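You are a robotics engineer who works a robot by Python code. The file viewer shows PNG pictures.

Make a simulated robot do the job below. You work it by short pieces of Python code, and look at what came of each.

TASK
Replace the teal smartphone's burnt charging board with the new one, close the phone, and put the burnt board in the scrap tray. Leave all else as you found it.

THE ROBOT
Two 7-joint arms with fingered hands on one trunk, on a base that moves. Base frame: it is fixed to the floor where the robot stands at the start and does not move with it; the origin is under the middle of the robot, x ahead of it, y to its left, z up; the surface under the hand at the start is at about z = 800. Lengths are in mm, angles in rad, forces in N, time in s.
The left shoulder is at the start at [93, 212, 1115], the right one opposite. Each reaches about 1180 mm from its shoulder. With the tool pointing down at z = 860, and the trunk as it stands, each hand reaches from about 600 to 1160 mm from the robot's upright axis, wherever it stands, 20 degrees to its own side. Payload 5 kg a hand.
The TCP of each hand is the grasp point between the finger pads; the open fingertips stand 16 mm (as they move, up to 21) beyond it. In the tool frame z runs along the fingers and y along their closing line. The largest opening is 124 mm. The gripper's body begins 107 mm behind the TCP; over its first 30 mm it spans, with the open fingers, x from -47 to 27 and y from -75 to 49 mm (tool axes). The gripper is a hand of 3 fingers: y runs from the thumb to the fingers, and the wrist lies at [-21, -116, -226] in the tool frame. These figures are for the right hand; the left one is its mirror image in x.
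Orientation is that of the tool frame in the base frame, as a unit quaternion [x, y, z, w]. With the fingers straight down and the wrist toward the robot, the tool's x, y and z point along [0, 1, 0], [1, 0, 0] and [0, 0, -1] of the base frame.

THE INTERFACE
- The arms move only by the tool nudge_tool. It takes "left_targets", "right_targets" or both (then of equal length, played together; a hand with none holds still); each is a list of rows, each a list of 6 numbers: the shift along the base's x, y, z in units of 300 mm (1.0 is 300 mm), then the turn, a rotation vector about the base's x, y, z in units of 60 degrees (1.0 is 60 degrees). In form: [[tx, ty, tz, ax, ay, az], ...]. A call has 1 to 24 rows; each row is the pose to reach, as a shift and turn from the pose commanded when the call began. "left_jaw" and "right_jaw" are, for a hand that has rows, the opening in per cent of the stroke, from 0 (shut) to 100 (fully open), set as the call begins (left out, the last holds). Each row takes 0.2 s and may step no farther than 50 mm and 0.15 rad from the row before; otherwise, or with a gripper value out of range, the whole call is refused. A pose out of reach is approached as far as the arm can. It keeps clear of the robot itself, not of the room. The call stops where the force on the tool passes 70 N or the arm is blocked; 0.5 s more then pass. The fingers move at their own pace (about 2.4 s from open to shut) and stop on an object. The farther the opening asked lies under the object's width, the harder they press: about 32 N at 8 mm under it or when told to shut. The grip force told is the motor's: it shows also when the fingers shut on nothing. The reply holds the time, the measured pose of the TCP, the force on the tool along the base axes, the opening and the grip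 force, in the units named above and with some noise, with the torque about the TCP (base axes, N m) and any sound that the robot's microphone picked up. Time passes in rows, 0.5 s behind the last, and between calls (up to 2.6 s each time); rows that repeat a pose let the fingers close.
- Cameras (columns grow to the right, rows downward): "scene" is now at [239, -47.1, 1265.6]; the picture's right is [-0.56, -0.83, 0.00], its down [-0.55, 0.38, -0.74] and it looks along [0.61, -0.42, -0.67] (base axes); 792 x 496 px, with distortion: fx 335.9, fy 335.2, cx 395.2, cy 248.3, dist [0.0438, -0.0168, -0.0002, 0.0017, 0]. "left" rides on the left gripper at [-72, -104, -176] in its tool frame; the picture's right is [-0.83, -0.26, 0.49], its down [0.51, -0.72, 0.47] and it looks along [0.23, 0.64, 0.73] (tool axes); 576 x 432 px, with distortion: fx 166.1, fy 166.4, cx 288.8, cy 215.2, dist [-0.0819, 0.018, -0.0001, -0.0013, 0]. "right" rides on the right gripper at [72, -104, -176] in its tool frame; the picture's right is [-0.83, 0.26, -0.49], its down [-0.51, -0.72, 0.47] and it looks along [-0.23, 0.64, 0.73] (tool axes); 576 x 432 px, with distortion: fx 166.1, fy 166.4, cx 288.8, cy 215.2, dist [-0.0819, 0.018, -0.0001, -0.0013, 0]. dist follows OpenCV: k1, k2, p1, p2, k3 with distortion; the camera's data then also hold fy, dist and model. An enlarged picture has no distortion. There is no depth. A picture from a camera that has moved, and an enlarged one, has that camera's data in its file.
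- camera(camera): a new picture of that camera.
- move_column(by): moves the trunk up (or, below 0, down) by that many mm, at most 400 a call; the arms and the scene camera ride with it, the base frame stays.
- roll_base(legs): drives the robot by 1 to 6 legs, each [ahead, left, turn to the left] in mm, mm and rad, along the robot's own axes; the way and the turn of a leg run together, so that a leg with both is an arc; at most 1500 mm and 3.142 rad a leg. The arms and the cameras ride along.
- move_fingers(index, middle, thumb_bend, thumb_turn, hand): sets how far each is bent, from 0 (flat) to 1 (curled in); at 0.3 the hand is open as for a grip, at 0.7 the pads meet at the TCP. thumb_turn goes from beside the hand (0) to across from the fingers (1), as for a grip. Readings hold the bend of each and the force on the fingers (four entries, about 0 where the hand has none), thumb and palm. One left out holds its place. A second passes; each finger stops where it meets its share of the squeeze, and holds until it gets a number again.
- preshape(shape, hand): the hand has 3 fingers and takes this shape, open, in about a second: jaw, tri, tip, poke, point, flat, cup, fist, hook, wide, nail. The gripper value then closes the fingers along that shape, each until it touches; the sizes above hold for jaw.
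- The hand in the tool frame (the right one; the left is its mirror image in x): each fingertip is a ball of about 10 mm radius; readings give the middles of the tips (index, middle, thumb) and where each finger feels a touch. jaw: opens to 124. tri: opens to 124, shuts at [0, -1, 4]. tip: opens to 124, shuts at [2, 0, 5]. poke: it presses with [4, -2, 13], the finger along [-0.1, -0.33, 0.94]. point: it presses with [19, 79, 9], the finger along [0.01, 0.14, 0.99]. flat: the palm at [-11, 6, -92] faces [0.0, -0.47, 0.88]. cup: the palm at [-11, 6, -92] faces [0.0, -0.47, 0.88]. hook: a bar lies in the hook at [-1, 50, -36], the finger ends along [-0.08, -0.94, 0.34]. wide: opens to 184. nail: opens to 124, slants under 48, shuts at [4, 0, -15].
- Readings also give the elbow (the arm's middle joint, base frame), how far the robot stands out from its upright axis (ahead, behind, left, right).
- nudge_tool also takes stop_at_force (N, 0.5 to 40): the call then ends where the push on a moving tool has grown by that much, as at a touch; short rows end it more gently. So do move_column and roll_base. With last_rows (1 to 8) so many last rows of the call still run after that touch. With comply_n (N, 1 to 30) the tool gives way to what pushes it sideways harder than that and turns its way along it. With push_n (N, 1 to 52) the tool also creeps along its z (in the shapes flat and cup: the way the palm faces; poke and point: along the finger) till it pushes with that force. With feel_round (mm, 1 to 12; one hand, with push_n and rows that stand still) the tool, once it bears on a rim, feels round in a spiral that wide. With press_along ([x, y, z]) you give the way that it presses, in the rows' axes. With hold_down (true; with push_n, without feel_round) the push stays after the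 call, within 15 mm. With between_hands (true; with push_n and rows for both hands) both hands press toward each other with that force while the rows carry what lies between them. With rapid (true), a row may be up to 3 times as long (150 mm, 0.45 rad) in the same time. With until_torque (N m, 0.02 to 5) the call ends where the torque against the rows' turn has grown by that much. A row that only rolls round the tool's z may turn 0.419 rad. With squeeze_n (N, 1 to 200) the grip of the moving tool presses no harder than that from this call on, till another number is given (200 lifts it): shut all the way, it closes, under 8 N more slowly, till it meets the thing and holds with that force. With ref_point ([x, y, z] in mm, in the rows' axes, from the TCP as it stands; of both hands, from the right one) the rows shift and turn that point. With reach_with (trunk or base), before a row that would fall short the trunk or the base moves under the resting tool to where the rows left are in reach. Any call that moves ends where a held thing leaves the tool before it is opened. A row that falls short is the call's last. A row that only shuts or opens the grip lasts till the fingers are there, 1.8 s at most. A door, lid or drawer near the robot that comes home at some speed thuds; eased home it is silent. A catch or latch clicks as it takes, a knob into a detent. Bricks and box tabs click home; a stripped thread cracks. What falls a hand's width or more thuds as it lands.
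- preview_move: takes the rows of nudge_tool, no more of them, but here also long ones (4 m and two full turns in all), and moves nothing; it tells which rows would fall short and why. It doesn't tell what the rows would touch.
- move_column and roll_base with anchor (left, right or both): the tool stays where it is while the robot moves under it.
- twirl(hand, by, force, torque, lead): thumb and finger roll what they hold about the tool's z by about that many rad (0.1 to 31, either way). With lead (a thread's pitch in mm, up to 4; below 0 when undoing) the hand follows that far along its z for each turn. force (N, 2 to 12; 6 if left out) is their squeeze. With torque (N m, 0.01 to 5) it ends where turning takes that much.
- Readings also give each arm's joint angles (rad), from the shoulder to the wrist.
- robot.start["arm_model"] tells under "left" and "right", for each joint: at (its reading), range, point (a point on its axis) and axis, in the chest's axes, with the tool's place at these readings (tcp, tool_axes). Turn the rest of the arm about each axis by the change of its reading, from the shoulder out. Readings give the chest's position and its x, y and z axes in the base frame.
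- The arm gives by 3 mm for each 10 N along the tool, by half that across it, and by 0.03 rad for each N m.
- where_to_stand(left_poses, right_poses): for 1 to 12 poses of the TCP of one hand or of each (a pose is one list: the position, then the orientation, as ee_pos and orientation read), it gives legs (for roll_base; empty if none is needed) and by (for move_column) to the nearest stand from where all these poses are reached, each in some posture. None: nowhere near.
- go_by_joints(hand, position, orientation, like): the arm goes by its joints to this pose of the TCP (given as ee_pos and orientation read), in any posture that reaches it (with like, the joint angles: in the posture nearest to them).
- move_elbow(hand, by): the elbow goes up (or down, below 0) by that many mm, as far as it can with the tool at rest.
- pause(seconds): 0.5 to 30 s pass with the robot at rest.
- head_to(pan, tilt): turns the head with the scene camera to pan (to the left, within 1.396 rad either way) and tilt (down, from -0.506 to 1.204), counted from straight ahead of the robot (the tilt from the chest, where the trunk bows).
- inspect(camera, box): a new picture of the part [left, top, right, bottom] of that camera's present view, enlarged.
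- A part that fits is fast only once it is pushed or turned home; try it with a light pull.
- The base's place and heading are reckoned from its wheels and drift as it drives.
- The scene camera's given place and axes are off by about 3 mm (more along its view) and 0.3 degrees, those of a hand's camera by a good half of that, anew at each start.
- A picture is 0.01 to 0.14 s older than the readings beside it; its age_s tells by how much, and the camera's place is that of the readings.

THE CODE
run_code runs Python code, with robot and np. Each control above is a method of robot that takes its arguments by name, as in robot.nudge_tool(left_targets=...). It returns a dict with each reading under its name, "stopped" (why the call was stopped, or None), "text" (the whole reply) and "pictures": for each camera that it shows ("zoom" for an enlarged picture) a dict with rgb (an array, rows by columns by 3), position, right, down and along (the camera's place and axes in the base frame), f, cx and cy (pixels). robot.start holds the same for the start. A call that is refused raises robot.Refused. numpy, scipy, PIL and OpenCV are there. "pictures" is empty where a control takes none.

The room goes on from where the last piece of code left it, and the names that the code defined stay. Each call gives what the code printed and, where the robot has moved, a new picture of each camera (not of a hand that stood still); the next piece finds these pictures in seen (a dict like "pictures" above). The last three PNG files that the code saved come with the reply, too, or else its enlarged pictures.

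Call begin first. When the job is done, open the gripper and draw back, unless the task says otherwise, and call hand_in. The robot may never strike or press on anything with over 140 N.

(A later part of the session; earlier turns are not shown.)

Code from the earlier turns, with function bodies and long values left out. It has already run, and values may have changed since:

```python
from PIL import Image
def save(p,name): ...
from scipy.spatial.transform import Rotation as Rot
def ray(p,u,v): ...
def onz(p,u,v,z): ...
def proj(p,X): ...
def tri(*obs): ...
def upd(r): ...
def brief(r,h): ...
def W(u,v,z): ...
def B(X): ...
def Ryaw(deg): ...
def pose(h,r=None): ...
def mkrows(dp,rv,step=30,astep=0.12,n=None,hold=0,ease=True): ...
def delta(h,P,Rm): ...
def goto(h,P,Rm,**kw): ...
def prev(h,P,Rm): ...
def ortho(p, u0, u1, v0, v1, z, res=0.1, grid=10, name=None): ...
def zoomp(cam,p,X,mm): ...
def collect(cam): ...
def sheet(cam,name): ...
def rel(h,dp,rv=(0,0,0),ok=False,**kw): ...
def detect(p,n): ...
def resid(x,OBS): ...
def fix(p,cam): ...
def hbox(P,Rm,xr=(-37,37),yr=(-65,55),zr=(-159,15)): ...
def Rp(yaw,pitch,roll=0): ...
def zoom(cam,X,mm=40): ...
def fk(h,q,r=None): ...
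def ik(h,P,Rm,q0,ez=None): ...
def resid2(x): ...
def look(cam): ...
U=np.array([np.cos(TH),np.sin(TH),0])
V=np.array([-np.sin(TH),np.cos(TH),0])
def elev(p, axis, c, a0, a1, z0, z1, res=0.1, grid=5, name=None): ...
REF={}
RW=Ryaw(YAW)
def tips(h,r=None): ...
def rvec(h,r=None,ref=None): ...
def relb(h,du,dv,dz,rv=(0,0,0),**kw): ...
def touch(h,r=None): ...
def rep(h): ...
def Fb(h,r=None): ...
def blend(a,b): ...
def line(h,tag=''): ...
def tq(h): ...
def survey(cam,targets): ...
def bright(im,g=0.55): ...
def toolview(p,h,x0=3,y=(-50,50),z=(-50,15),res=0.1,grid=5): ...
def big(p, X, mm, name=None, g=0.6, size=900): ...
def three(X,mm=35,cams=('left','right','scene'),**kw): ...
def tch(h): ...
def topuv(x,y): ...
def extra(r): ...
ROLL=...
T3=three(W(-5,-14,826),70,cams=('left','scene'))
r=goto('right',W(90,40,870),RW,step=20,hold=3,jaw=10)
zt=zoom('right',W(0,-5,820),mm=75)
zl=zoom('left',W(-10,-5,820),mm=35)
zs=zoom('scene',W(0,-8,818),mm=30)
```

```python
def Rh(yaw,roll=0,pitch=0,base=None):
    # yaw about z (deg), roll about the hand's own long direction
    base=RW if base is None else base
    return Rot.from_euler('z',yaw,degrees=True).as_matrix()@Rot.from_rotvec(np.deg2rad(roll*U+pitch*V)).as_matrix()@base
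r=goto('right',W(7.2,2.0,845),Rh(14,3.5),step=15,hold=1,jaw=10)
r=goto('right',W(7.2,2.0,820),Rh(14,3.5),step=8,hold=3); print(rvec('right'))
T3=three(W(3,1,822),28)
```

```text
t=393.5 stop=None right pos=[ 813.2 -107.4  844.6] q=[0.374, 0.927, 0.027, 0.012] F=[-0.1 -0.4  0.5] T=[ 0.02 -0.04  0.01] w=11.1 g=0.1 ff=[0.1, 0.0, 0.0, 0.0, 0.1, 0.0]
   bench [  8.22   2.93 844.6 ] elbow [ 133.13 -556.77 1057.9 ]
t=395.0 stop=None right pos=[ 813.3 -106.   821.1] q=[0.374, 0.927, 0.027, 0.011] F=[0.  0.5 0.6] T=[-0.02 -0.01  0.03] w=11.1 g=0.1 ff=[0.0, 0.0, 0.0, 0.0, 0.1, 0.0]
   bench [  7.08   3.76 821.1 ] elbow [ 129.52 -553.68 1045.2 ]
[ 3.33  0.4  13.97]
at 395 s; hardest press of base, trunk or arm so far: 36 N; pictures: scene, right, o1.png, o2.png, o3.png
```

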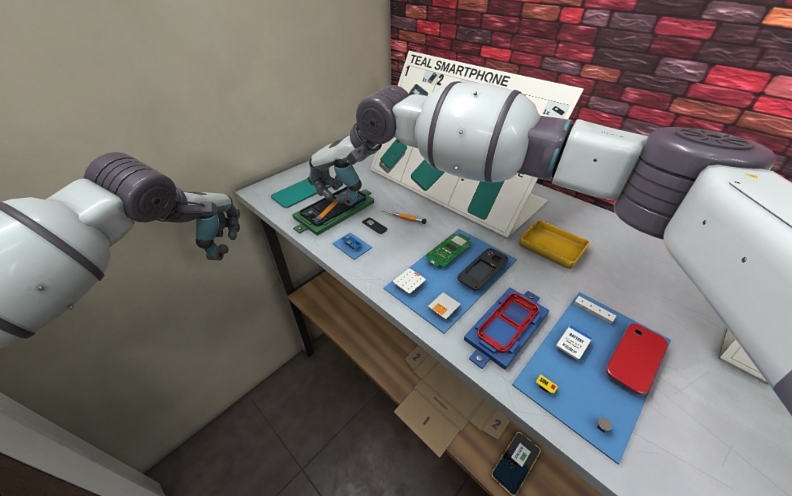

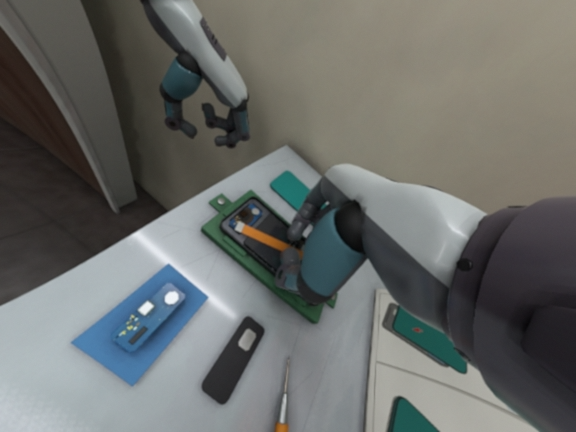

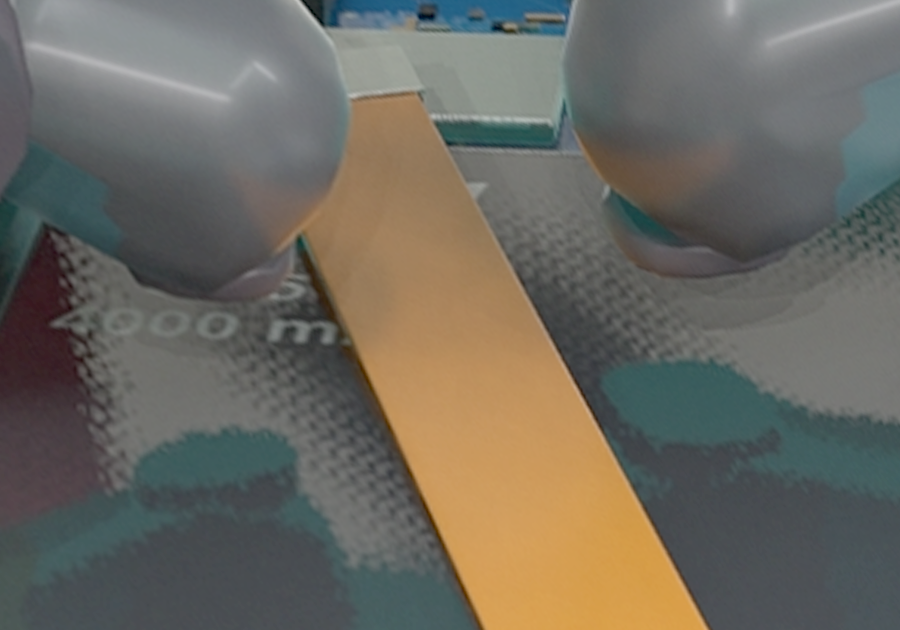

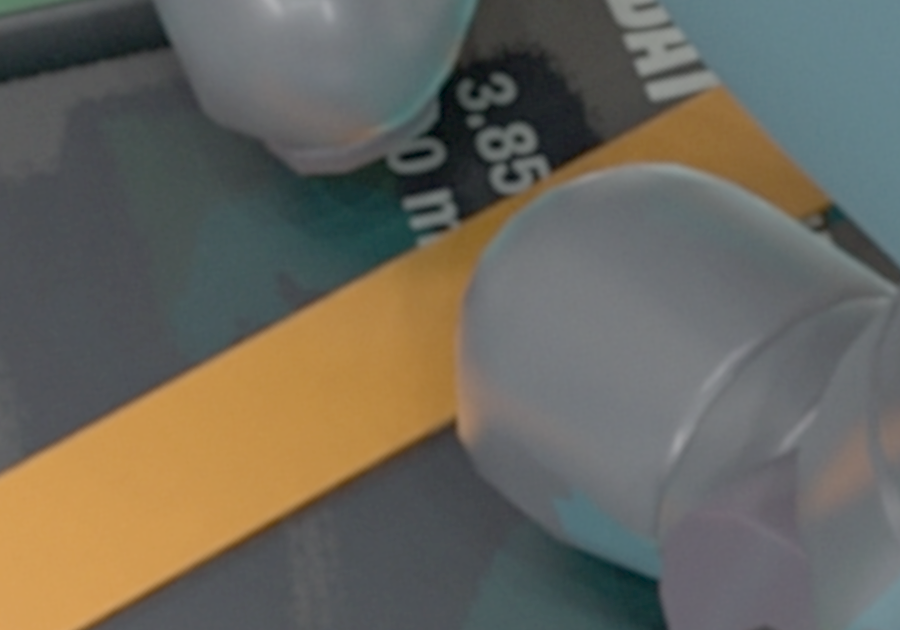

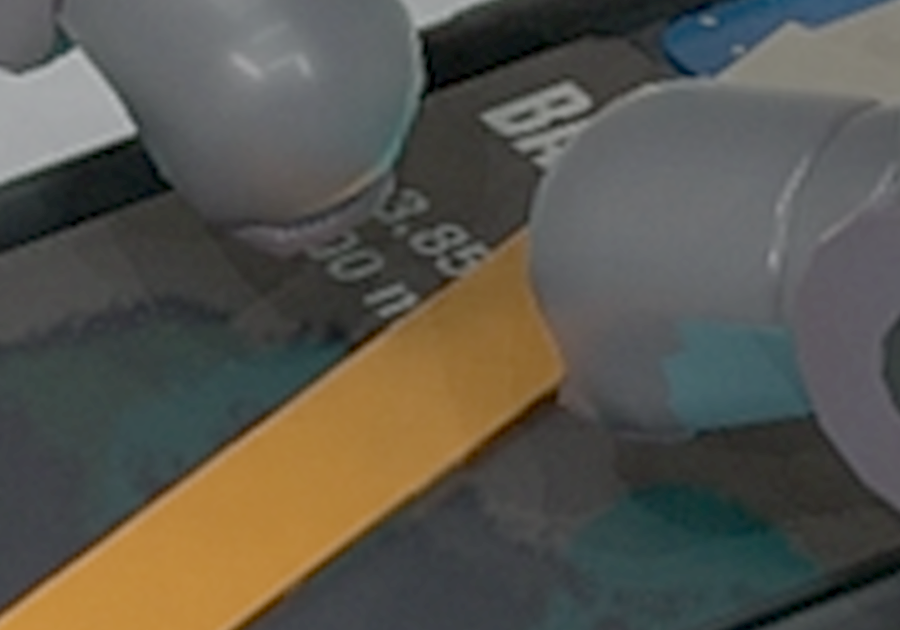

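```python
ax=np.array([np.cos(np.deg2rad(14)),np.sin(np.deg2rad(14)),0])
r=relb('right',0,0,-2,rv=-1.5*ax,n=2,hold=1,quiet=True); line('right')
r=relb('right',0,0,-8,n=16,stop_at_force=2.0,quiet=True); line('right'); tch('right')
for i in range(4):
    r=relb('right',0,0,-0.7,n=1,hold=2,quiet=True); line('right'); tch('right')
    if Fb('right')[2]>3: break
r=relb('right',0,0,0,n=10,jaw=0,squeeze_n=4,push_n=3,quiet=True,ok=True); line('right'); tch('right')
T3=three(W(3,1,822),28)
```

```text
[  7.1   2.6 816.5] F [-0.3  0.8 -0.1] w 11.1 g 0.0 [0.0, 0.0, 0.1]  
 [  7.7   2.7 813.5] F [-0.  -0.2  0.8] w 12.1 g 0.0 [0.3, 0.0, 0.2]  stopped in row 15 (right hand): the force on the tool changed by as much as was asked; the
     touch [[10.1, 9.7, -4.6], None, None] tips [[4.9, 16.3, -14.4], [3.2, -16.9, -15.9]] T [ 0.02 -0.   -0.02]
 [  7.7   2.7 813.3] F [0.6 0.6 1.6] w 12.5 g 0.1 [1.3, 0.1, 0.5]  
     touch [[10.2, 10.2, -5.3], None, [3.2, -18.5, -6.1]] tips [[4.9, 16.3, -14.4], [3.0, -16.8, -17.5]] T [0.02 0.01 0.01]
 [  7.8   2.6 813.2] F [0.3 0.8 1.7] w 12.5 g 0.0 [0.8, 0.0, 0.8]  
     touch [[9.5, 10.7, -5.4], None, [3.0, -17.7, -6.1]] tips [[4.9, 16.3, -14.4], [3.0, -16.8, -17.5]] T [-0.01  0.02  0.02]
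 [  7.7   2.5 813.5] F [0.5 0.5 4.6] w 12.5 g 0.0 [2.3, 0.0, 2.5]  
     touch [[10.1, 10.9, -4.5], None, [2.9, -16.8, -6.1]] tips [[5.5, 16.6, -14.2], [2.8, -17.1, -15.2]] T [-0.03  0.01 -0.01]
 [  7.3   2.6 813. ] F [0.1 0.4 3.2] w 2.7 g 4.2 [4.7, 0.0, 4.1]  
     touch [[4.8, 3.4, -6.1], None, [1.4, -8.8, -6.6]] tips [[5.8, 9.7, -15.6], [2.1, -13.0, -17.4]] T [-0.01  0.06 -0.02]
at 404 s; hardest press of base, trunk or arm so far: 36 N; pictures: scene, right, o1.png, o2.png, o3.png
```

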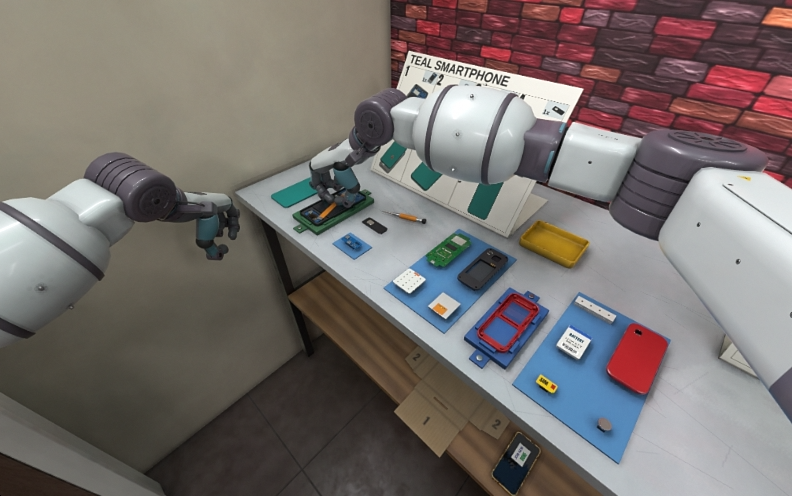

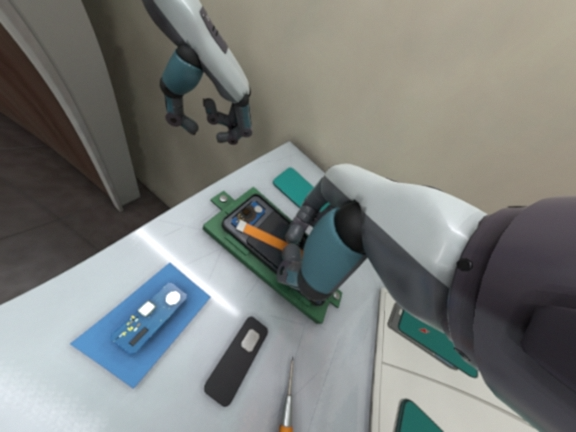

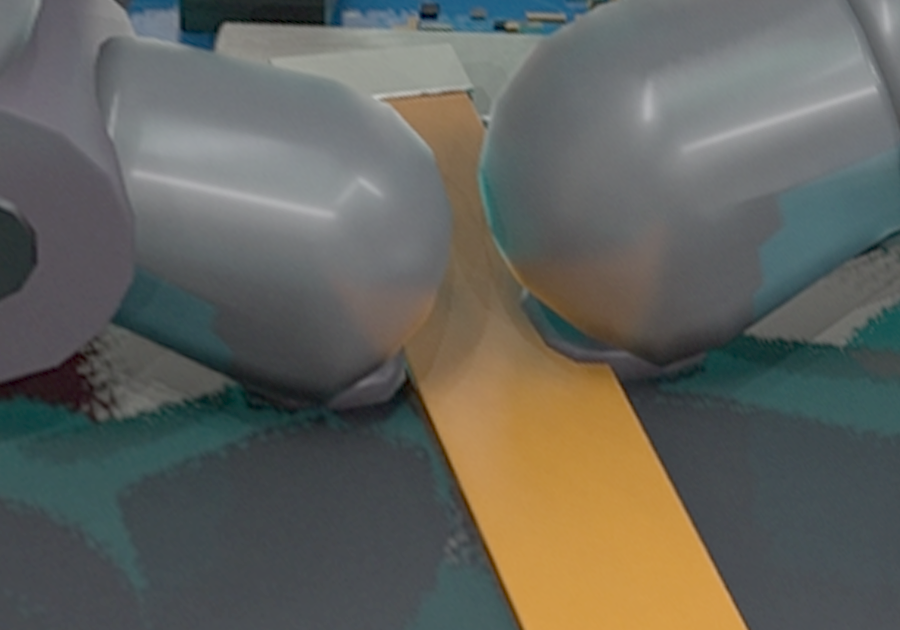

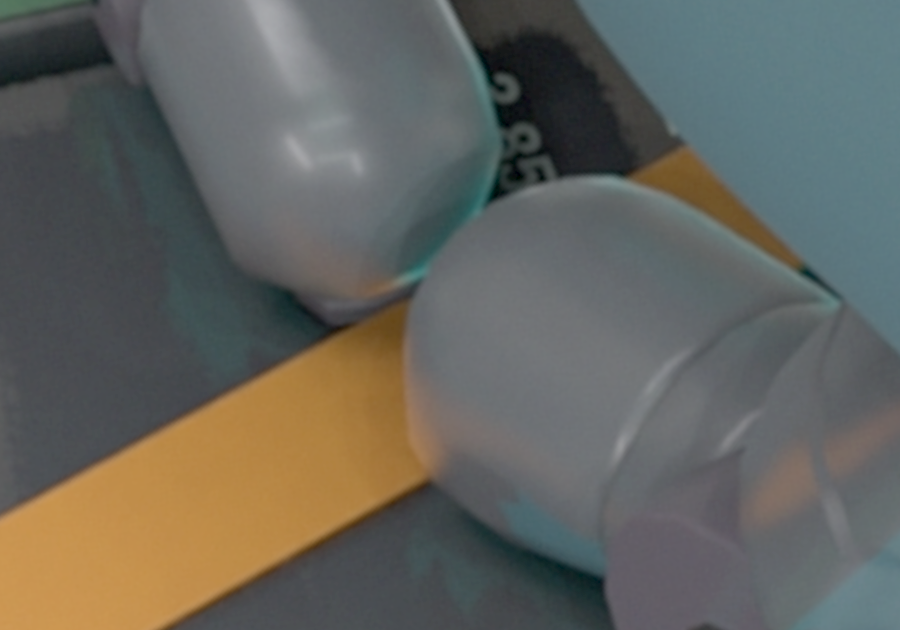

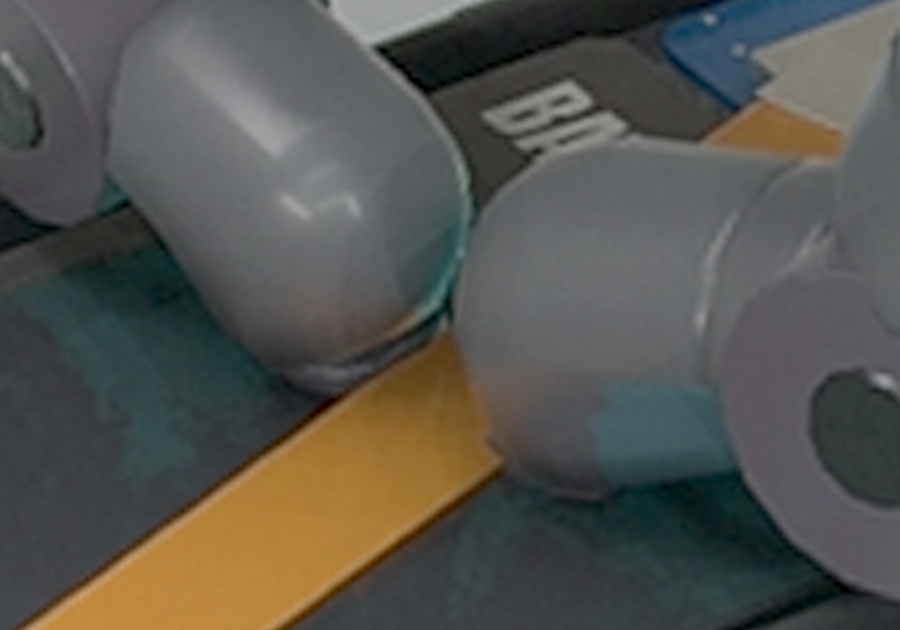

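```python
r=relb('right',0,0,0,n=4,jaw=10,quiet=True); line('right')
r=relb('right',0,0,20,n=4,quiet=True); line('right')
qL=big(zl,W(-10,-5,820),45)
def tuv(x,y): return proj(zt,W(75-y*0.14,40-x*0.14,821))
PK={'capT_BL':((137,230),(265,87)),'capT_BR':((227,202),(373,76)),'capT_FR':((243,256),(386,105)),'capT_FL':((154,285),(275,114)),
'capL_BL':((370,925),(479,548)),'capL_BR':((458,897),(624,531)),'capL_FR':((476,950),(653,581)),'capL_FL':((387,978),(502,603)),
'shBL':((129,135),(261,65)),'shBR':((312,135),(473,70)),'shFR':((312,247),(467,125)),'batFR':((485,828),(682,488)),'batFL':((95,828),(62,471)),'sockBL':((355,185),(516,104)),'sockFR':((433,212),(607,117)),'coin':((186,939),(176,565)),'B':((104,335),(203,151))}
for n,(a,b_) in PK.items():
    X,e=tri((zt,*tuv(*a)),(qL,*b_)); print(n,B(X),e)
r=goto('right',W(90,40,870),RW,step=20,hold=3,jaw=10)
zt=zoom('right',W(0,-5,820),mm=75)
Image.fromarray(bright(ortho(zt,-75,75,-40,40,821,res=0.14,grid=5),0.7)).save('o1.png')
zl=zoom('left',W(-10,-5,820),mm=35); big(zl,W(-10,-5,820),45,name='o2.png')
```

```text
[  7.2   2.4 813.4] F [ 0.2 -0.2  0.8] w 13.1 g 0.1 [0.4, 0.0, 2.4]  
 [  6.6   0.6 832.7] F [-0.4 -0.1  0.2] w 13.0 g 0.2 [0.0, 0.0, 2.5]  
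capT_BL [ 42.72  20.71 821.83] [0.2, 0.2]
capT_BR [ 46.62   8.24 821.99] [0.32, 0.32]
capT_FR [ 39.12   6.05 821.54] [0.23, 0.23]
capT_FL [ 35.06  18.44 821.72] [0.25, 0.25]
capL_BL [-54.58 -11.34 820.8 ] [0.41, 0.41]
capL_BR [-50.67 -23.63 820.68] [0.43, 0.43]
capL_FR [-58.15 -26.17 820.55] [0.39, 0.39]
capL_FL [-62.17 -13.7  820.36] [0.34, 0.34]
shBL [ 56.47  23.08 818.91] [0.33, 0.33]
shBR [ 56.44  -2.91 819.13] [0.27, 0.27]
shFR [ 40.64  -3.07 818.75] [0.01, 0.01]
batFR [-41.29 -27.96 819.74] [0.25, 0.25]
batFL [-41.5   27.71 818.94] [0.17, 0.17]
sockBL [ 49.57  -8.6  817.72] [0.31, 0.31]
sockFR [ 45.71 -19.65 818.05] [0.4, 0.4]
coin [-57.02  14.65 819.42] [0.14, 0.14]
B [ 28.14  25.94 819.94] [0.08, 0.08]
t=408.6 stop=None right pos=[ 889.1 -158.4  869.8] q=[0.483, 0.875, -0.004, -0.001] F=[-0.2 -0.8  0.3] T=[ 0.    0.02 -0.01] w=12.1 g=0.0 ff=[0.0, 0.0, 0.0, 0.0, 1.1, 0.0]
   bench [ 91.74  40.16 869.8 ] elbow [ 110.51 -516.04 1080.9 ]
at 409 s; hardest press of base, trunk or arm so far: 36 N; pictures: scene, right, o1.png, o2.png
```

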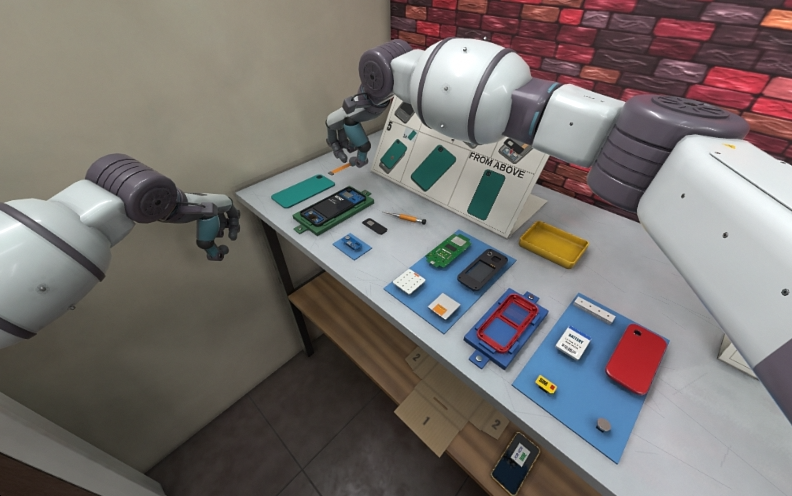

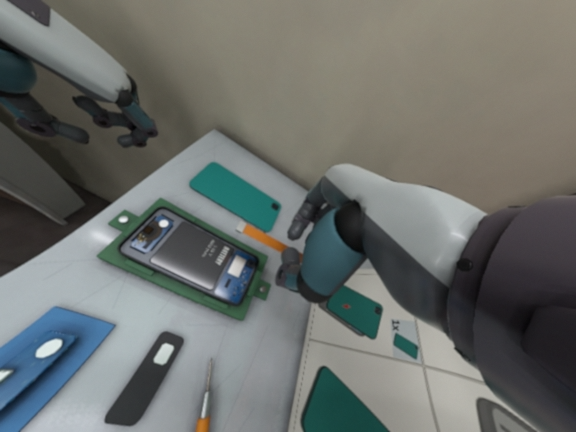

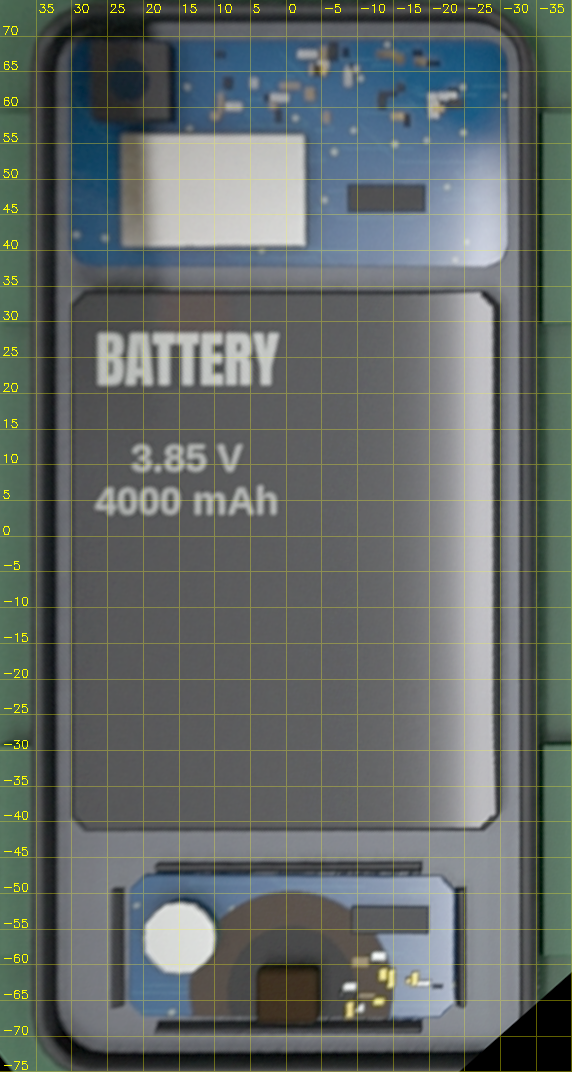

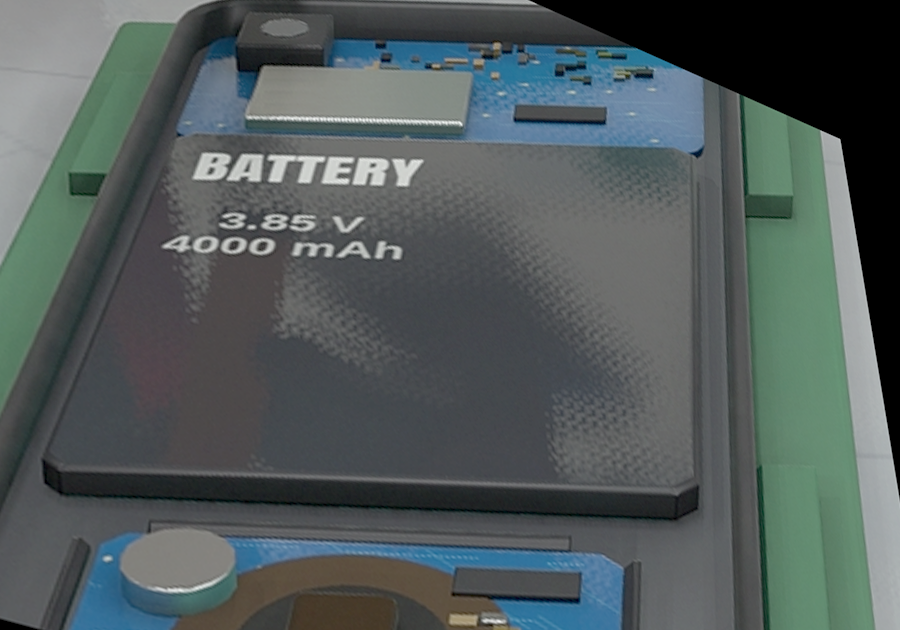

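```python
REF['empty_top']=zt; REF['empty_left']=zl
r=relb('right',0,0,0,n=5,jaw=0,squeeze_n=3.5,quiet=True,ok=True); line('right'); tch('right')
P,Rm=pose('right')
T3=three(P+Rm@np.array([12,0,-6]),65,cams=('right','scene'))
```

```text
[ 91.5  40.5 869.7] F [ 0.2 -0.  -0. ] w 0.0 g 3.7 [0.1, 0.0, 0.0]  
     touch None tips [[7.0, 6.0, -13.6], [3.1, -10.5, -17.2]] T [-0.01  0.02 -0.02]
at 411 s; hardest press of base, trunk or arm so far: 36 N; pictures: scene, right, o1.png, o2.png
```

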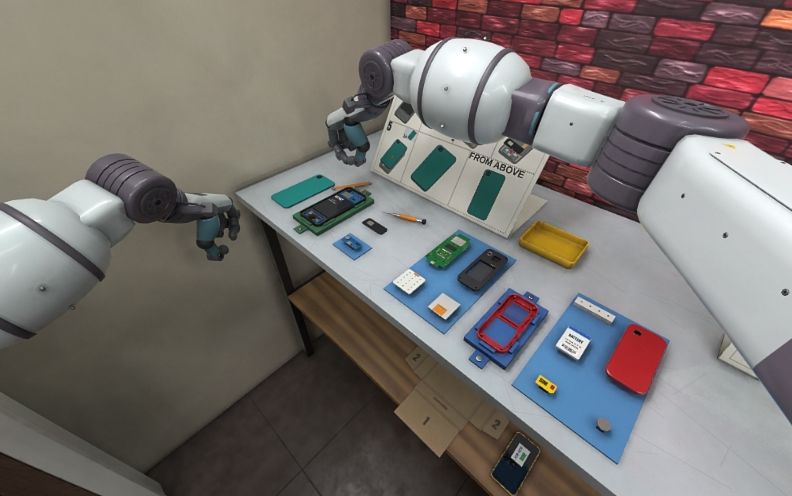

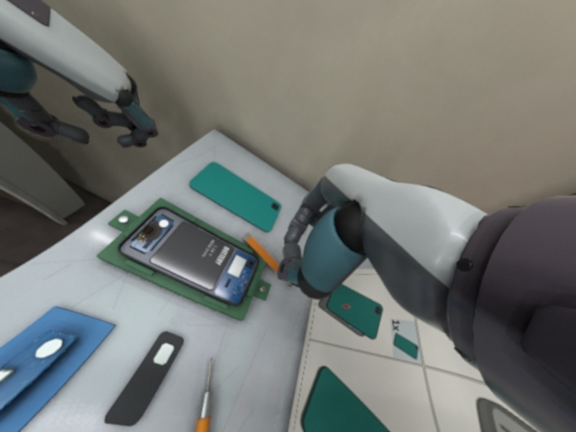

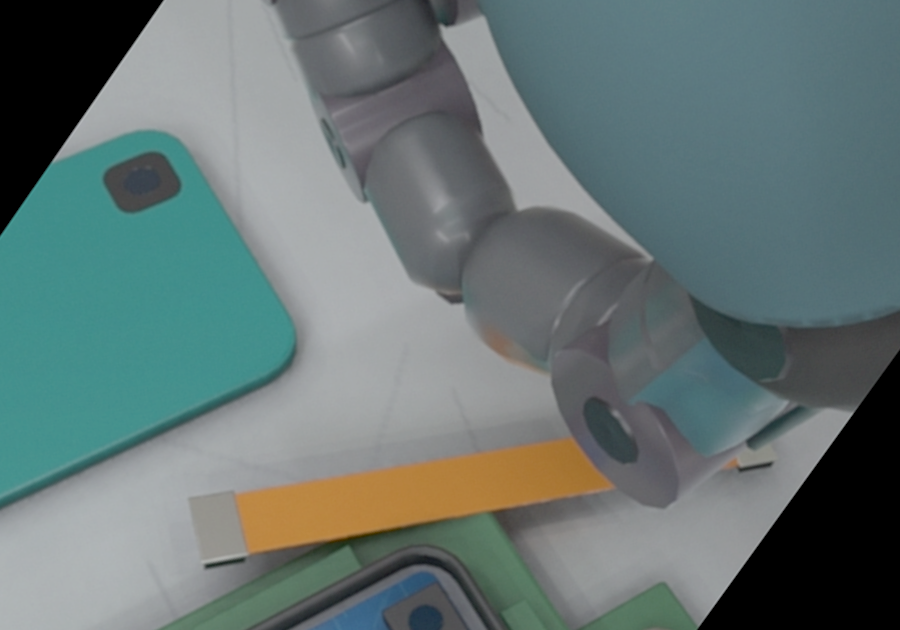

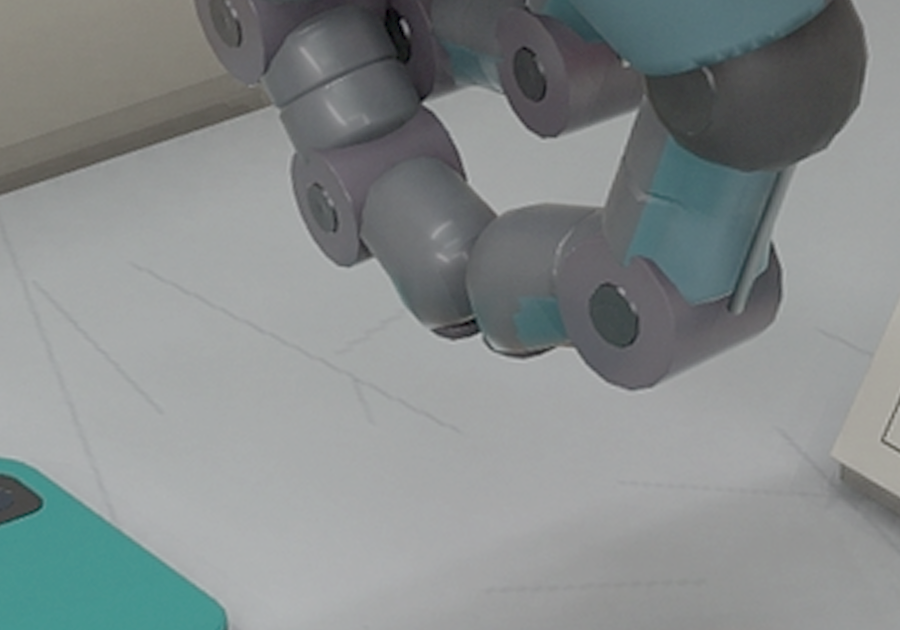

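```python
r=goto('right',W(130,110,880),RW,step=20,hold=3,jaw=10)
z_a=zoom('right',W(95,45,810),mm=75)
Image.fromarray(bright(ortho(z_a,20,170,0,100,810,res=0.16,grid=10),0.7)).save('o1.png')
z_s=zoom('scene',W(95,37,810),mm=30); qS=big(z_s,W(95,37,810),70,name='o2.png',size=1000)
z_l=zoom('left',W(80,45,810),mm=40); qL=big(z_l,W(80,45,810),50,name='o3.png',size=900); print(B(z_a['position']))
```

```text
t=412.3 stop=None right pos=[ 966.7 -152.2  880. ] q=[0.486, 0.874, 0.002, 0.001] F=[-0.1  0.1  0. ] T=[0.02 0.   0.03] w=11.6 g=0.0 ff=[0.0, 0.0, 0.0, 0.0, 0.1, 0.0]
   bench [127.7 109.2 880. ] elbow [  45.78 -438.17 1088.4 ]
[  56.53    6.48 1052.13]
at 412 s; hardest press of base, trunk or arm so far: 36 N; pictures: scene, right, o1.png, o2.png, o3.png
```

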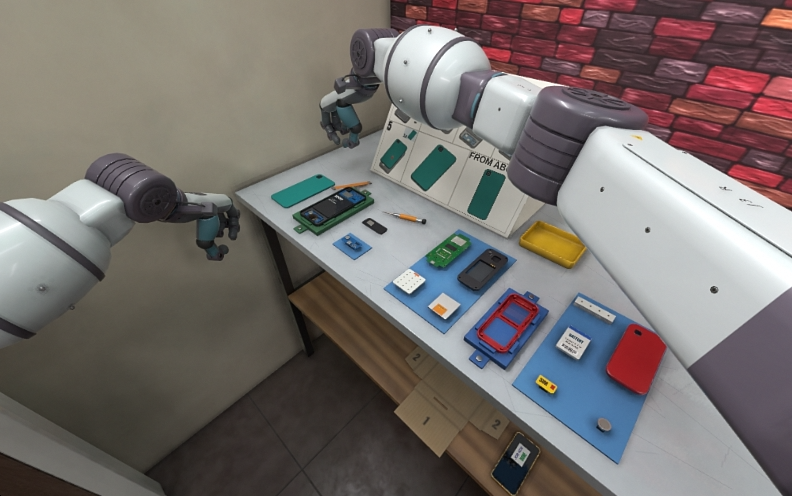

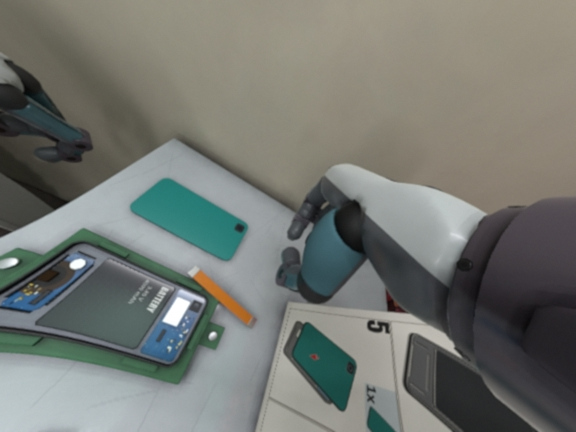

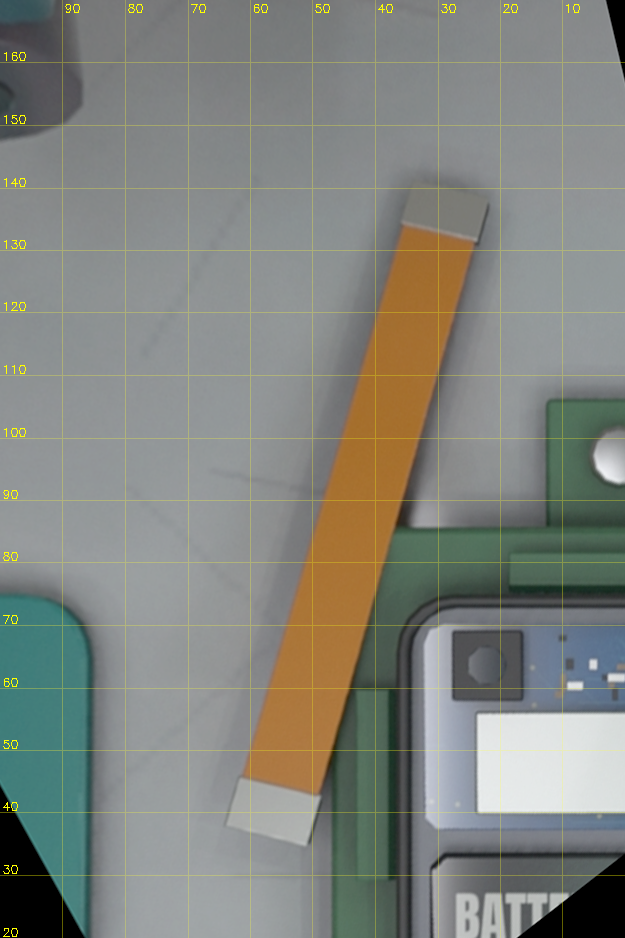

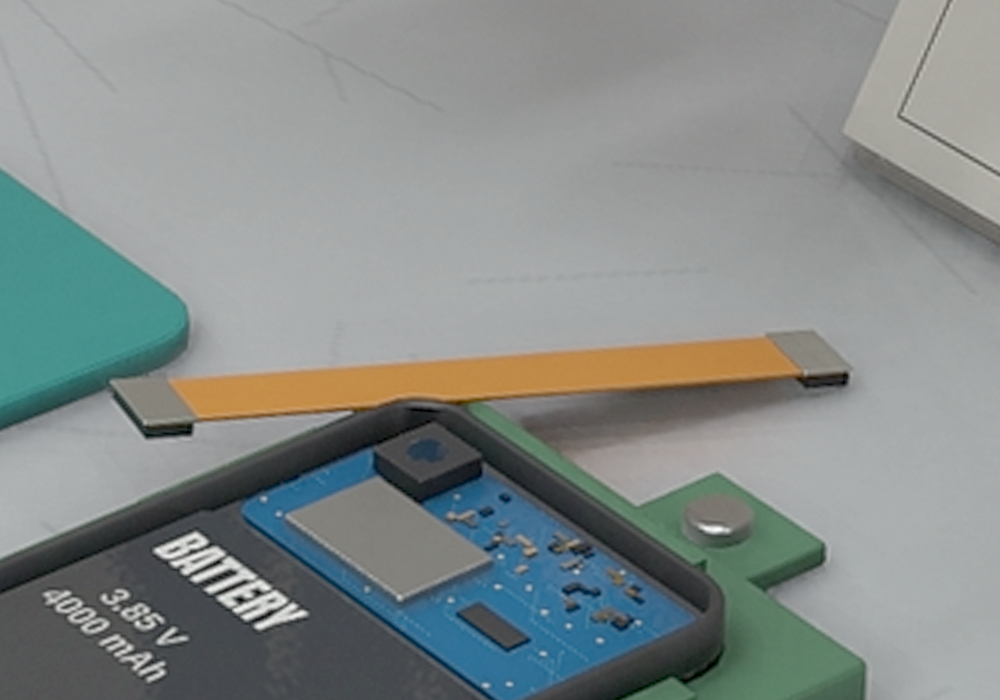

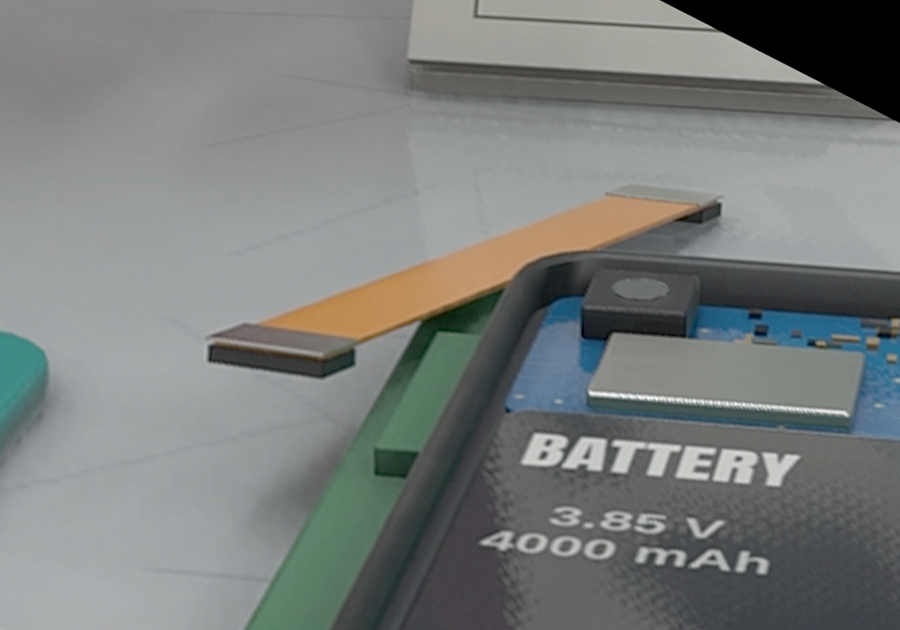

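```python
r=goto('right',W(20,20,880),RW,step=20,jaw=7)
prev('right',W(-53.5,17.5,820),Rh(45))
r=goto('right',W(-53.5,17.5,850),Rh(45),step=15,hold=1)
r=goto('right',W(-53.5,17.5,820),Rh(45),step=8,hold=3); print(rvec('right'),r['right_joint angles']); tch('right')
T3=three(W(-56,15,821),25)
```

```text
t=414.1 stop=None right pos=[ 836.3 -109.2  879.3] q=[0.484, 0.875, 0.002, 0.003] F=[ 0.  -1.  -0.1] T=[ 0.   -0.03  0.03] w=8.3 g=0.0 ff=[0.0, 0.0, 0.0, 0.0, 0.0, 0.0]
   bench [ 22.01  21.55 879.3 ] elbow [ 122.88 -531.7  1088.1 ]
every row is in reach
right fingertips at the last pose, as now bent (base frame): [[791.0, -31.0, 834.0], [804.0, -53.0, 876.0], [786.0, -60.0, 836.0]]
t=416.1 stop=None right pos=[793.9 -47.1 851.4] q=[0.11, 0.994, -0.002, 0.001] F=[ 0.5 -0.6  0.1] T=[ 0.   -0.04  0.02] w=8.3 g=0.0 ff=[0.0, 0.0, 0.0, 0.0, 0.0, 0.0]
   bench [-53.13  18.61 851.4 ] elbow [  86.05 -489.73 1048.6 ]
t=417.5 stop=None right pos=[790.1 -46.9 819.6] q=[0.114, 0.993, -0.002, -0.004] F=[-0.6  0.  -0.1] T=[-0.01 -0.01  0.01] w=8.3 g=0.0 ff=[0.1, 0.0, 0.0, 0.0, 0.0, 0.0]
   bench [-55.31  15.49 819.6 ] elbow [  88.39 -492.02 1037.  ]
[-0.43  0.3  44.82] [1.974, 0.41, -1.367, 1.175, 1.752, -1.096, -0.689]
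     touch None tips [[4.1, 15.5, -14.2], [3.3, -14.8, -15.9]] T [ 0.   -0.01  0.01]
at 418 s; hardest press of base, trunk or arm so far: 36 N; pictures: scene, right, o1.png, o2.png, o3.png
```

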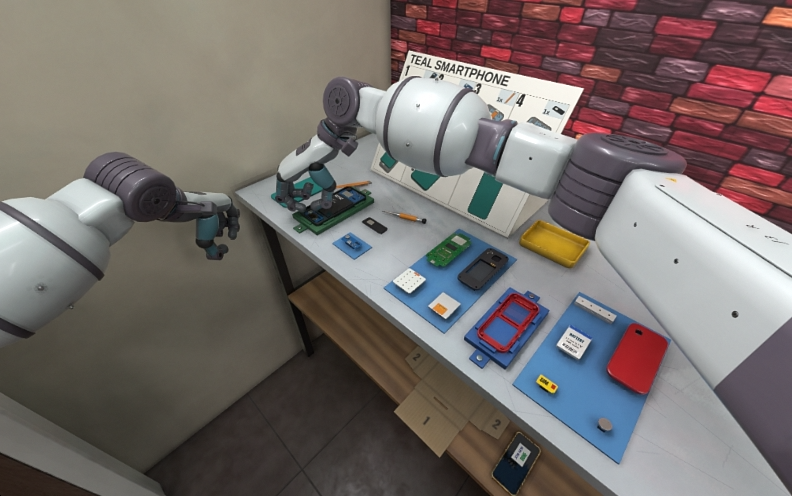

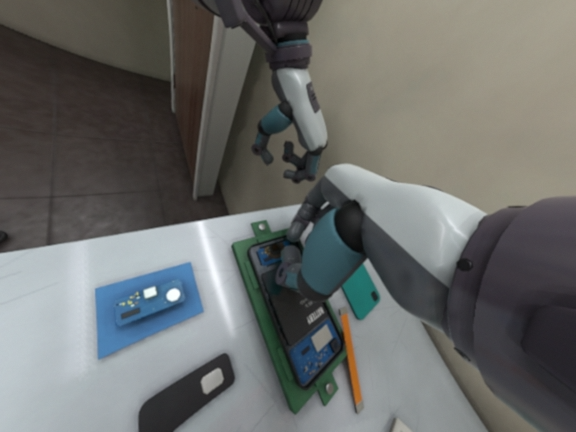

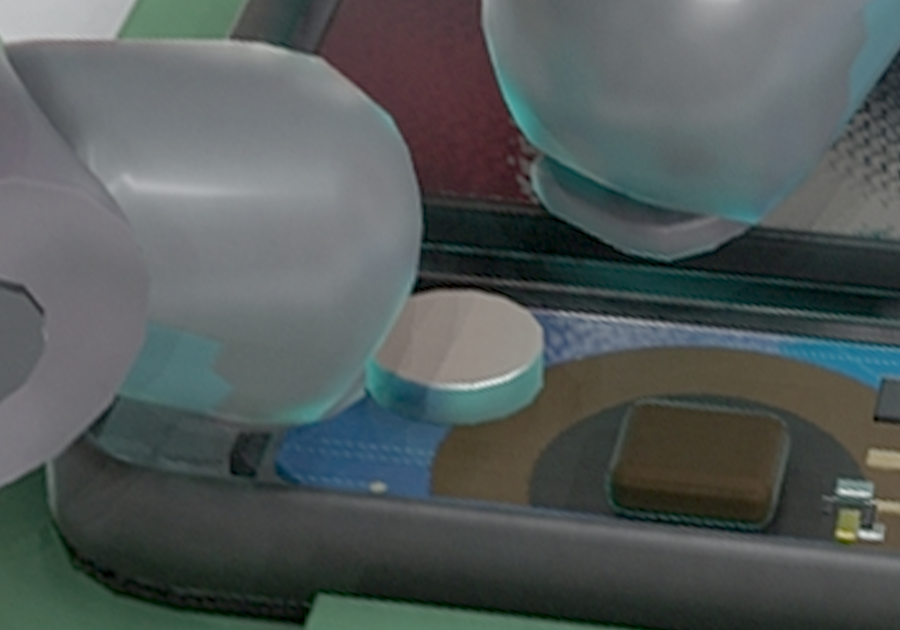

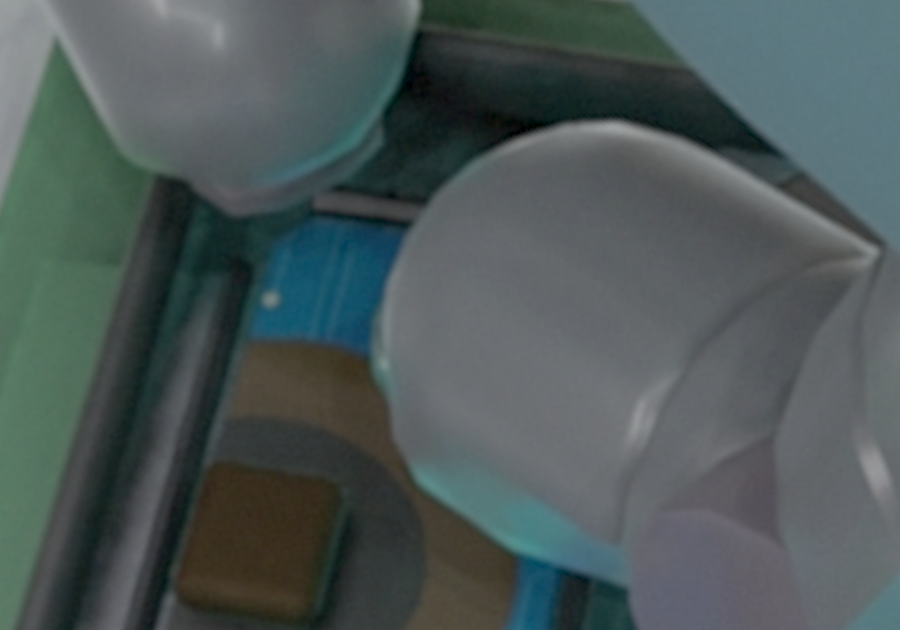

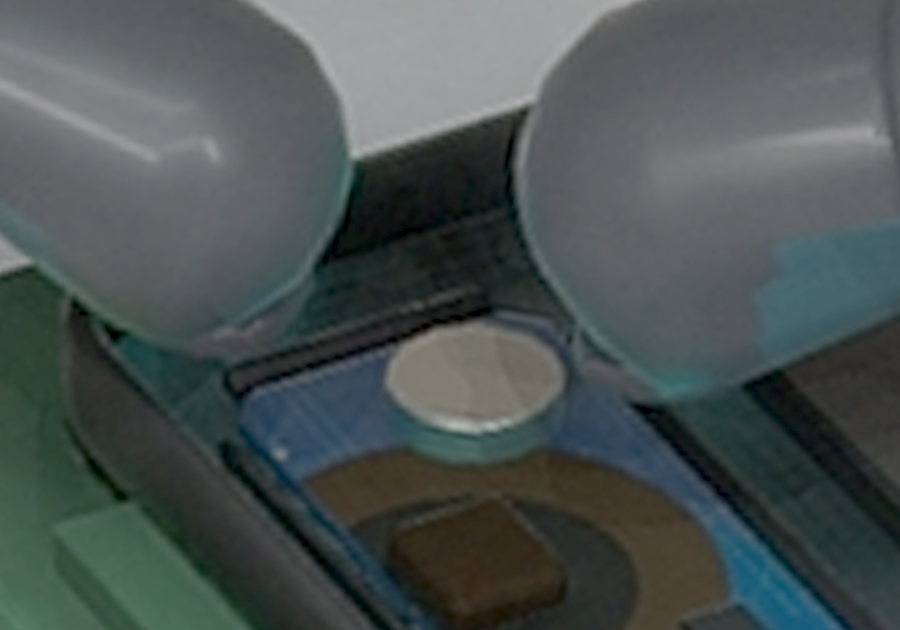

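```python
r=relb('right',3.5,1.8,-1,n=3,hold=2,quiet=True); line('right')
r=relb('right',0,0,-3,n=6,hold=2,stop_at_force=2.0,quiet=True); line('right'); tch('right')
T3=three(W(-56,15,821),25,cams=('left','scene'))
```

```text
[-50.9  18.3 818.2] F [ 0.1  0.1 -0. ] w 8.3 g 0.1 [0.1, 0.1, 0.0]  
 [-51.7  18.6 814.3] F [0.2 0.  0.3] w 8.3 g 0.1 [0.1, 0.0, 0.0]  
     touch None tips [[4.1, 15.5, -14.2], [3.3, -14.8, -15.9]] T [ 0.01 -0.01  0.  ]
at 420 s; hardest press of base, trunk or arm so far: 36 N; pictures: scene, right, o1.png, o2.png
```

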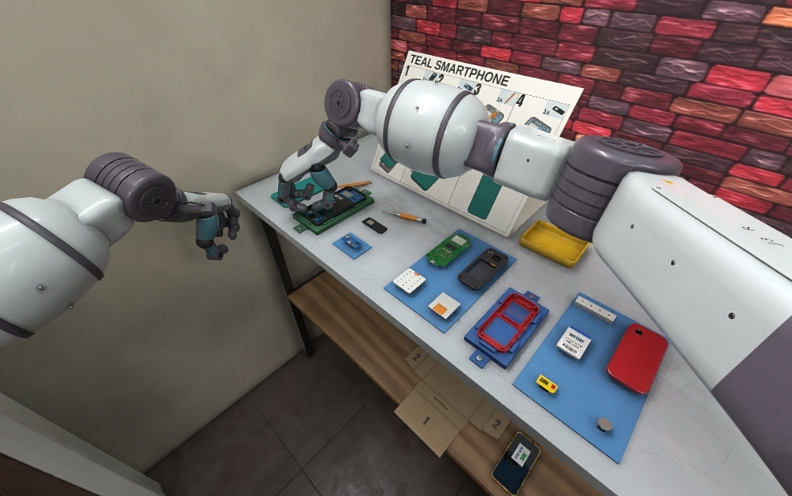

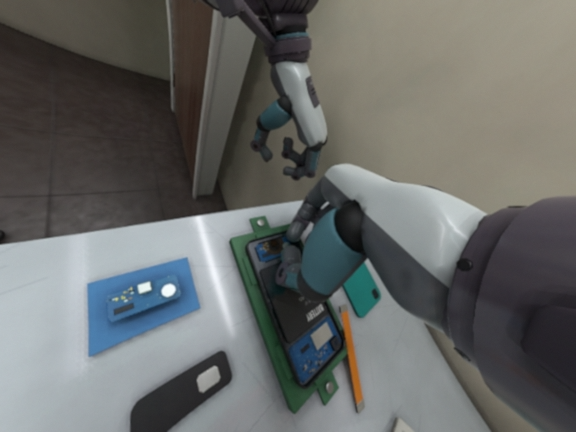

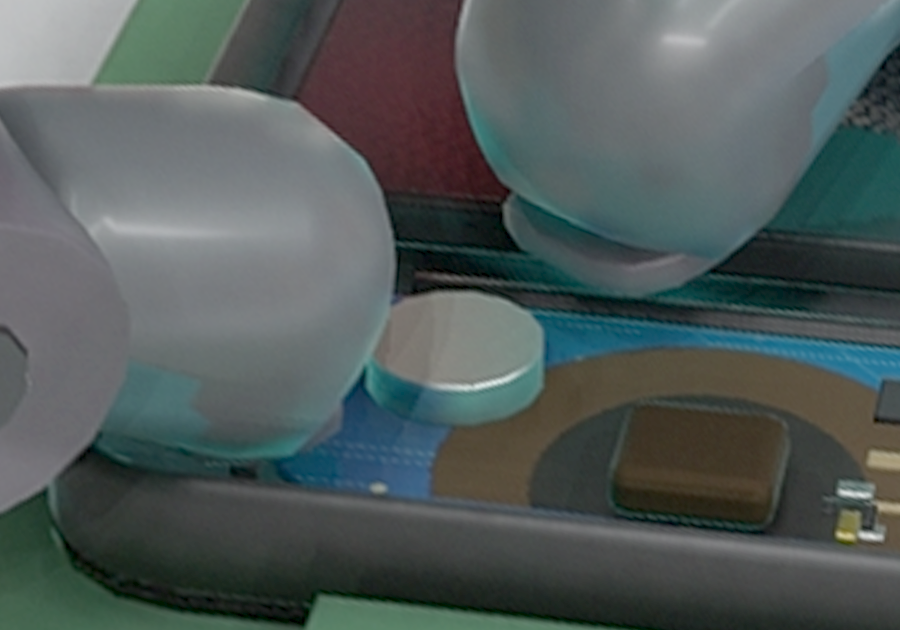

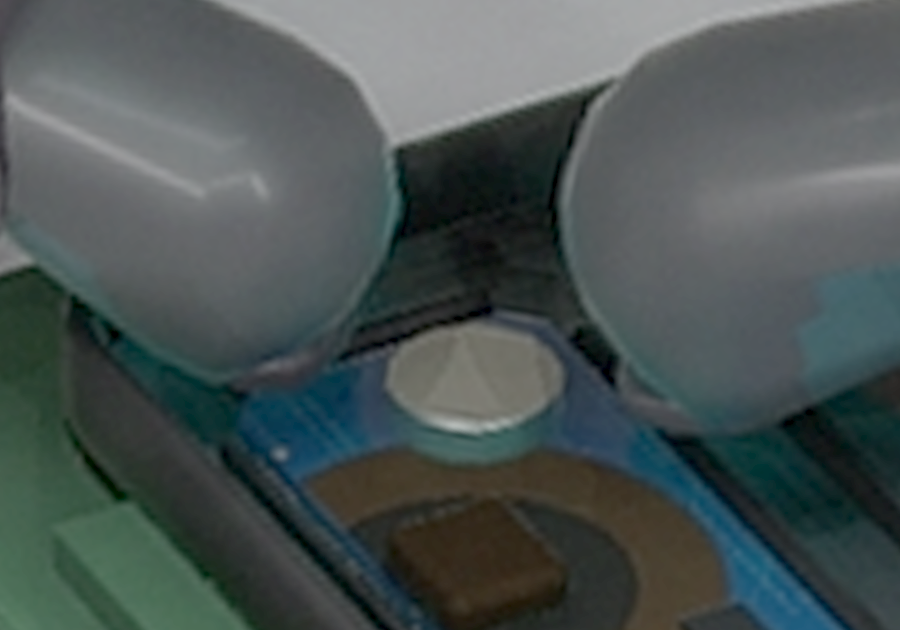

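```python
r=relb('right',-0.3,0,-5,n=10,stop_at_force=2.0,quiet=True); line('right'); tch('right')
for i in range(4):
    r=relb('right',0,0,-0.7,n=1,hold=2,quiet=True); line('right'); tch('right')
    if Fb('right')[2]>2.5: break
T3=three(W(-56,15,821),25,cams=('left','scene'))
```

```text
[-52.   18.4 814. ] F [0.9 1.2 0.4] w 8.1 g 0.1 [0.9, 0.0, 0.0]  stopped in row 8 (right hand): the force on the tool changed by as much as was asked; the 
     touch [[6.8, 22.9, -7.7], None, None] tips [[5.7, 14.3, -14.1], [3.3, -14.8, -15.9]] T [ 0.02  0.01 -0.01]
 [-52.4  19.4 813.1] F [-0.8 -0.8  1.8] w 8.5 g 0.0 [1.8, 0.0, 0.2]  
     touch [[4.0, 23.4, -7.3], None, None] tips [[5.7, 14.3, -14.1], [3.3, -14.8, -15.9]] T [0.02 0.01 0.  ]
 [-52.1  19.  812.9] F [-0.7 -0.4  1.9] w 9.4 g 0.0 [1.3, 0.0, 0.9]  
     touch [[4.2, 22.5, -6.5], None, [2.3, -16.0, -6.7]] tips [[5.1, 15.0, -15.0], [3.3, -14.8, -15.9]] T [ 0.02 -0.   -0.01]
 [-52.1  19.  812.9] F [0.1 0.  3.6] w 9.4 g 0.0 [3.7, 0.0, 0.5]  
     touch [[3.0, 23.2, -7.2], None, [1.7, -15.6, -6.4]] tips [[4.8, 14.1, -14.1], [2.6, -14.4, -17.1]] T [0.02 0.06 0.  ]
at 425 s; hardest press of base, trunk or arm so far: 36 N; pictures: scene, o1.png, o2.png
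```

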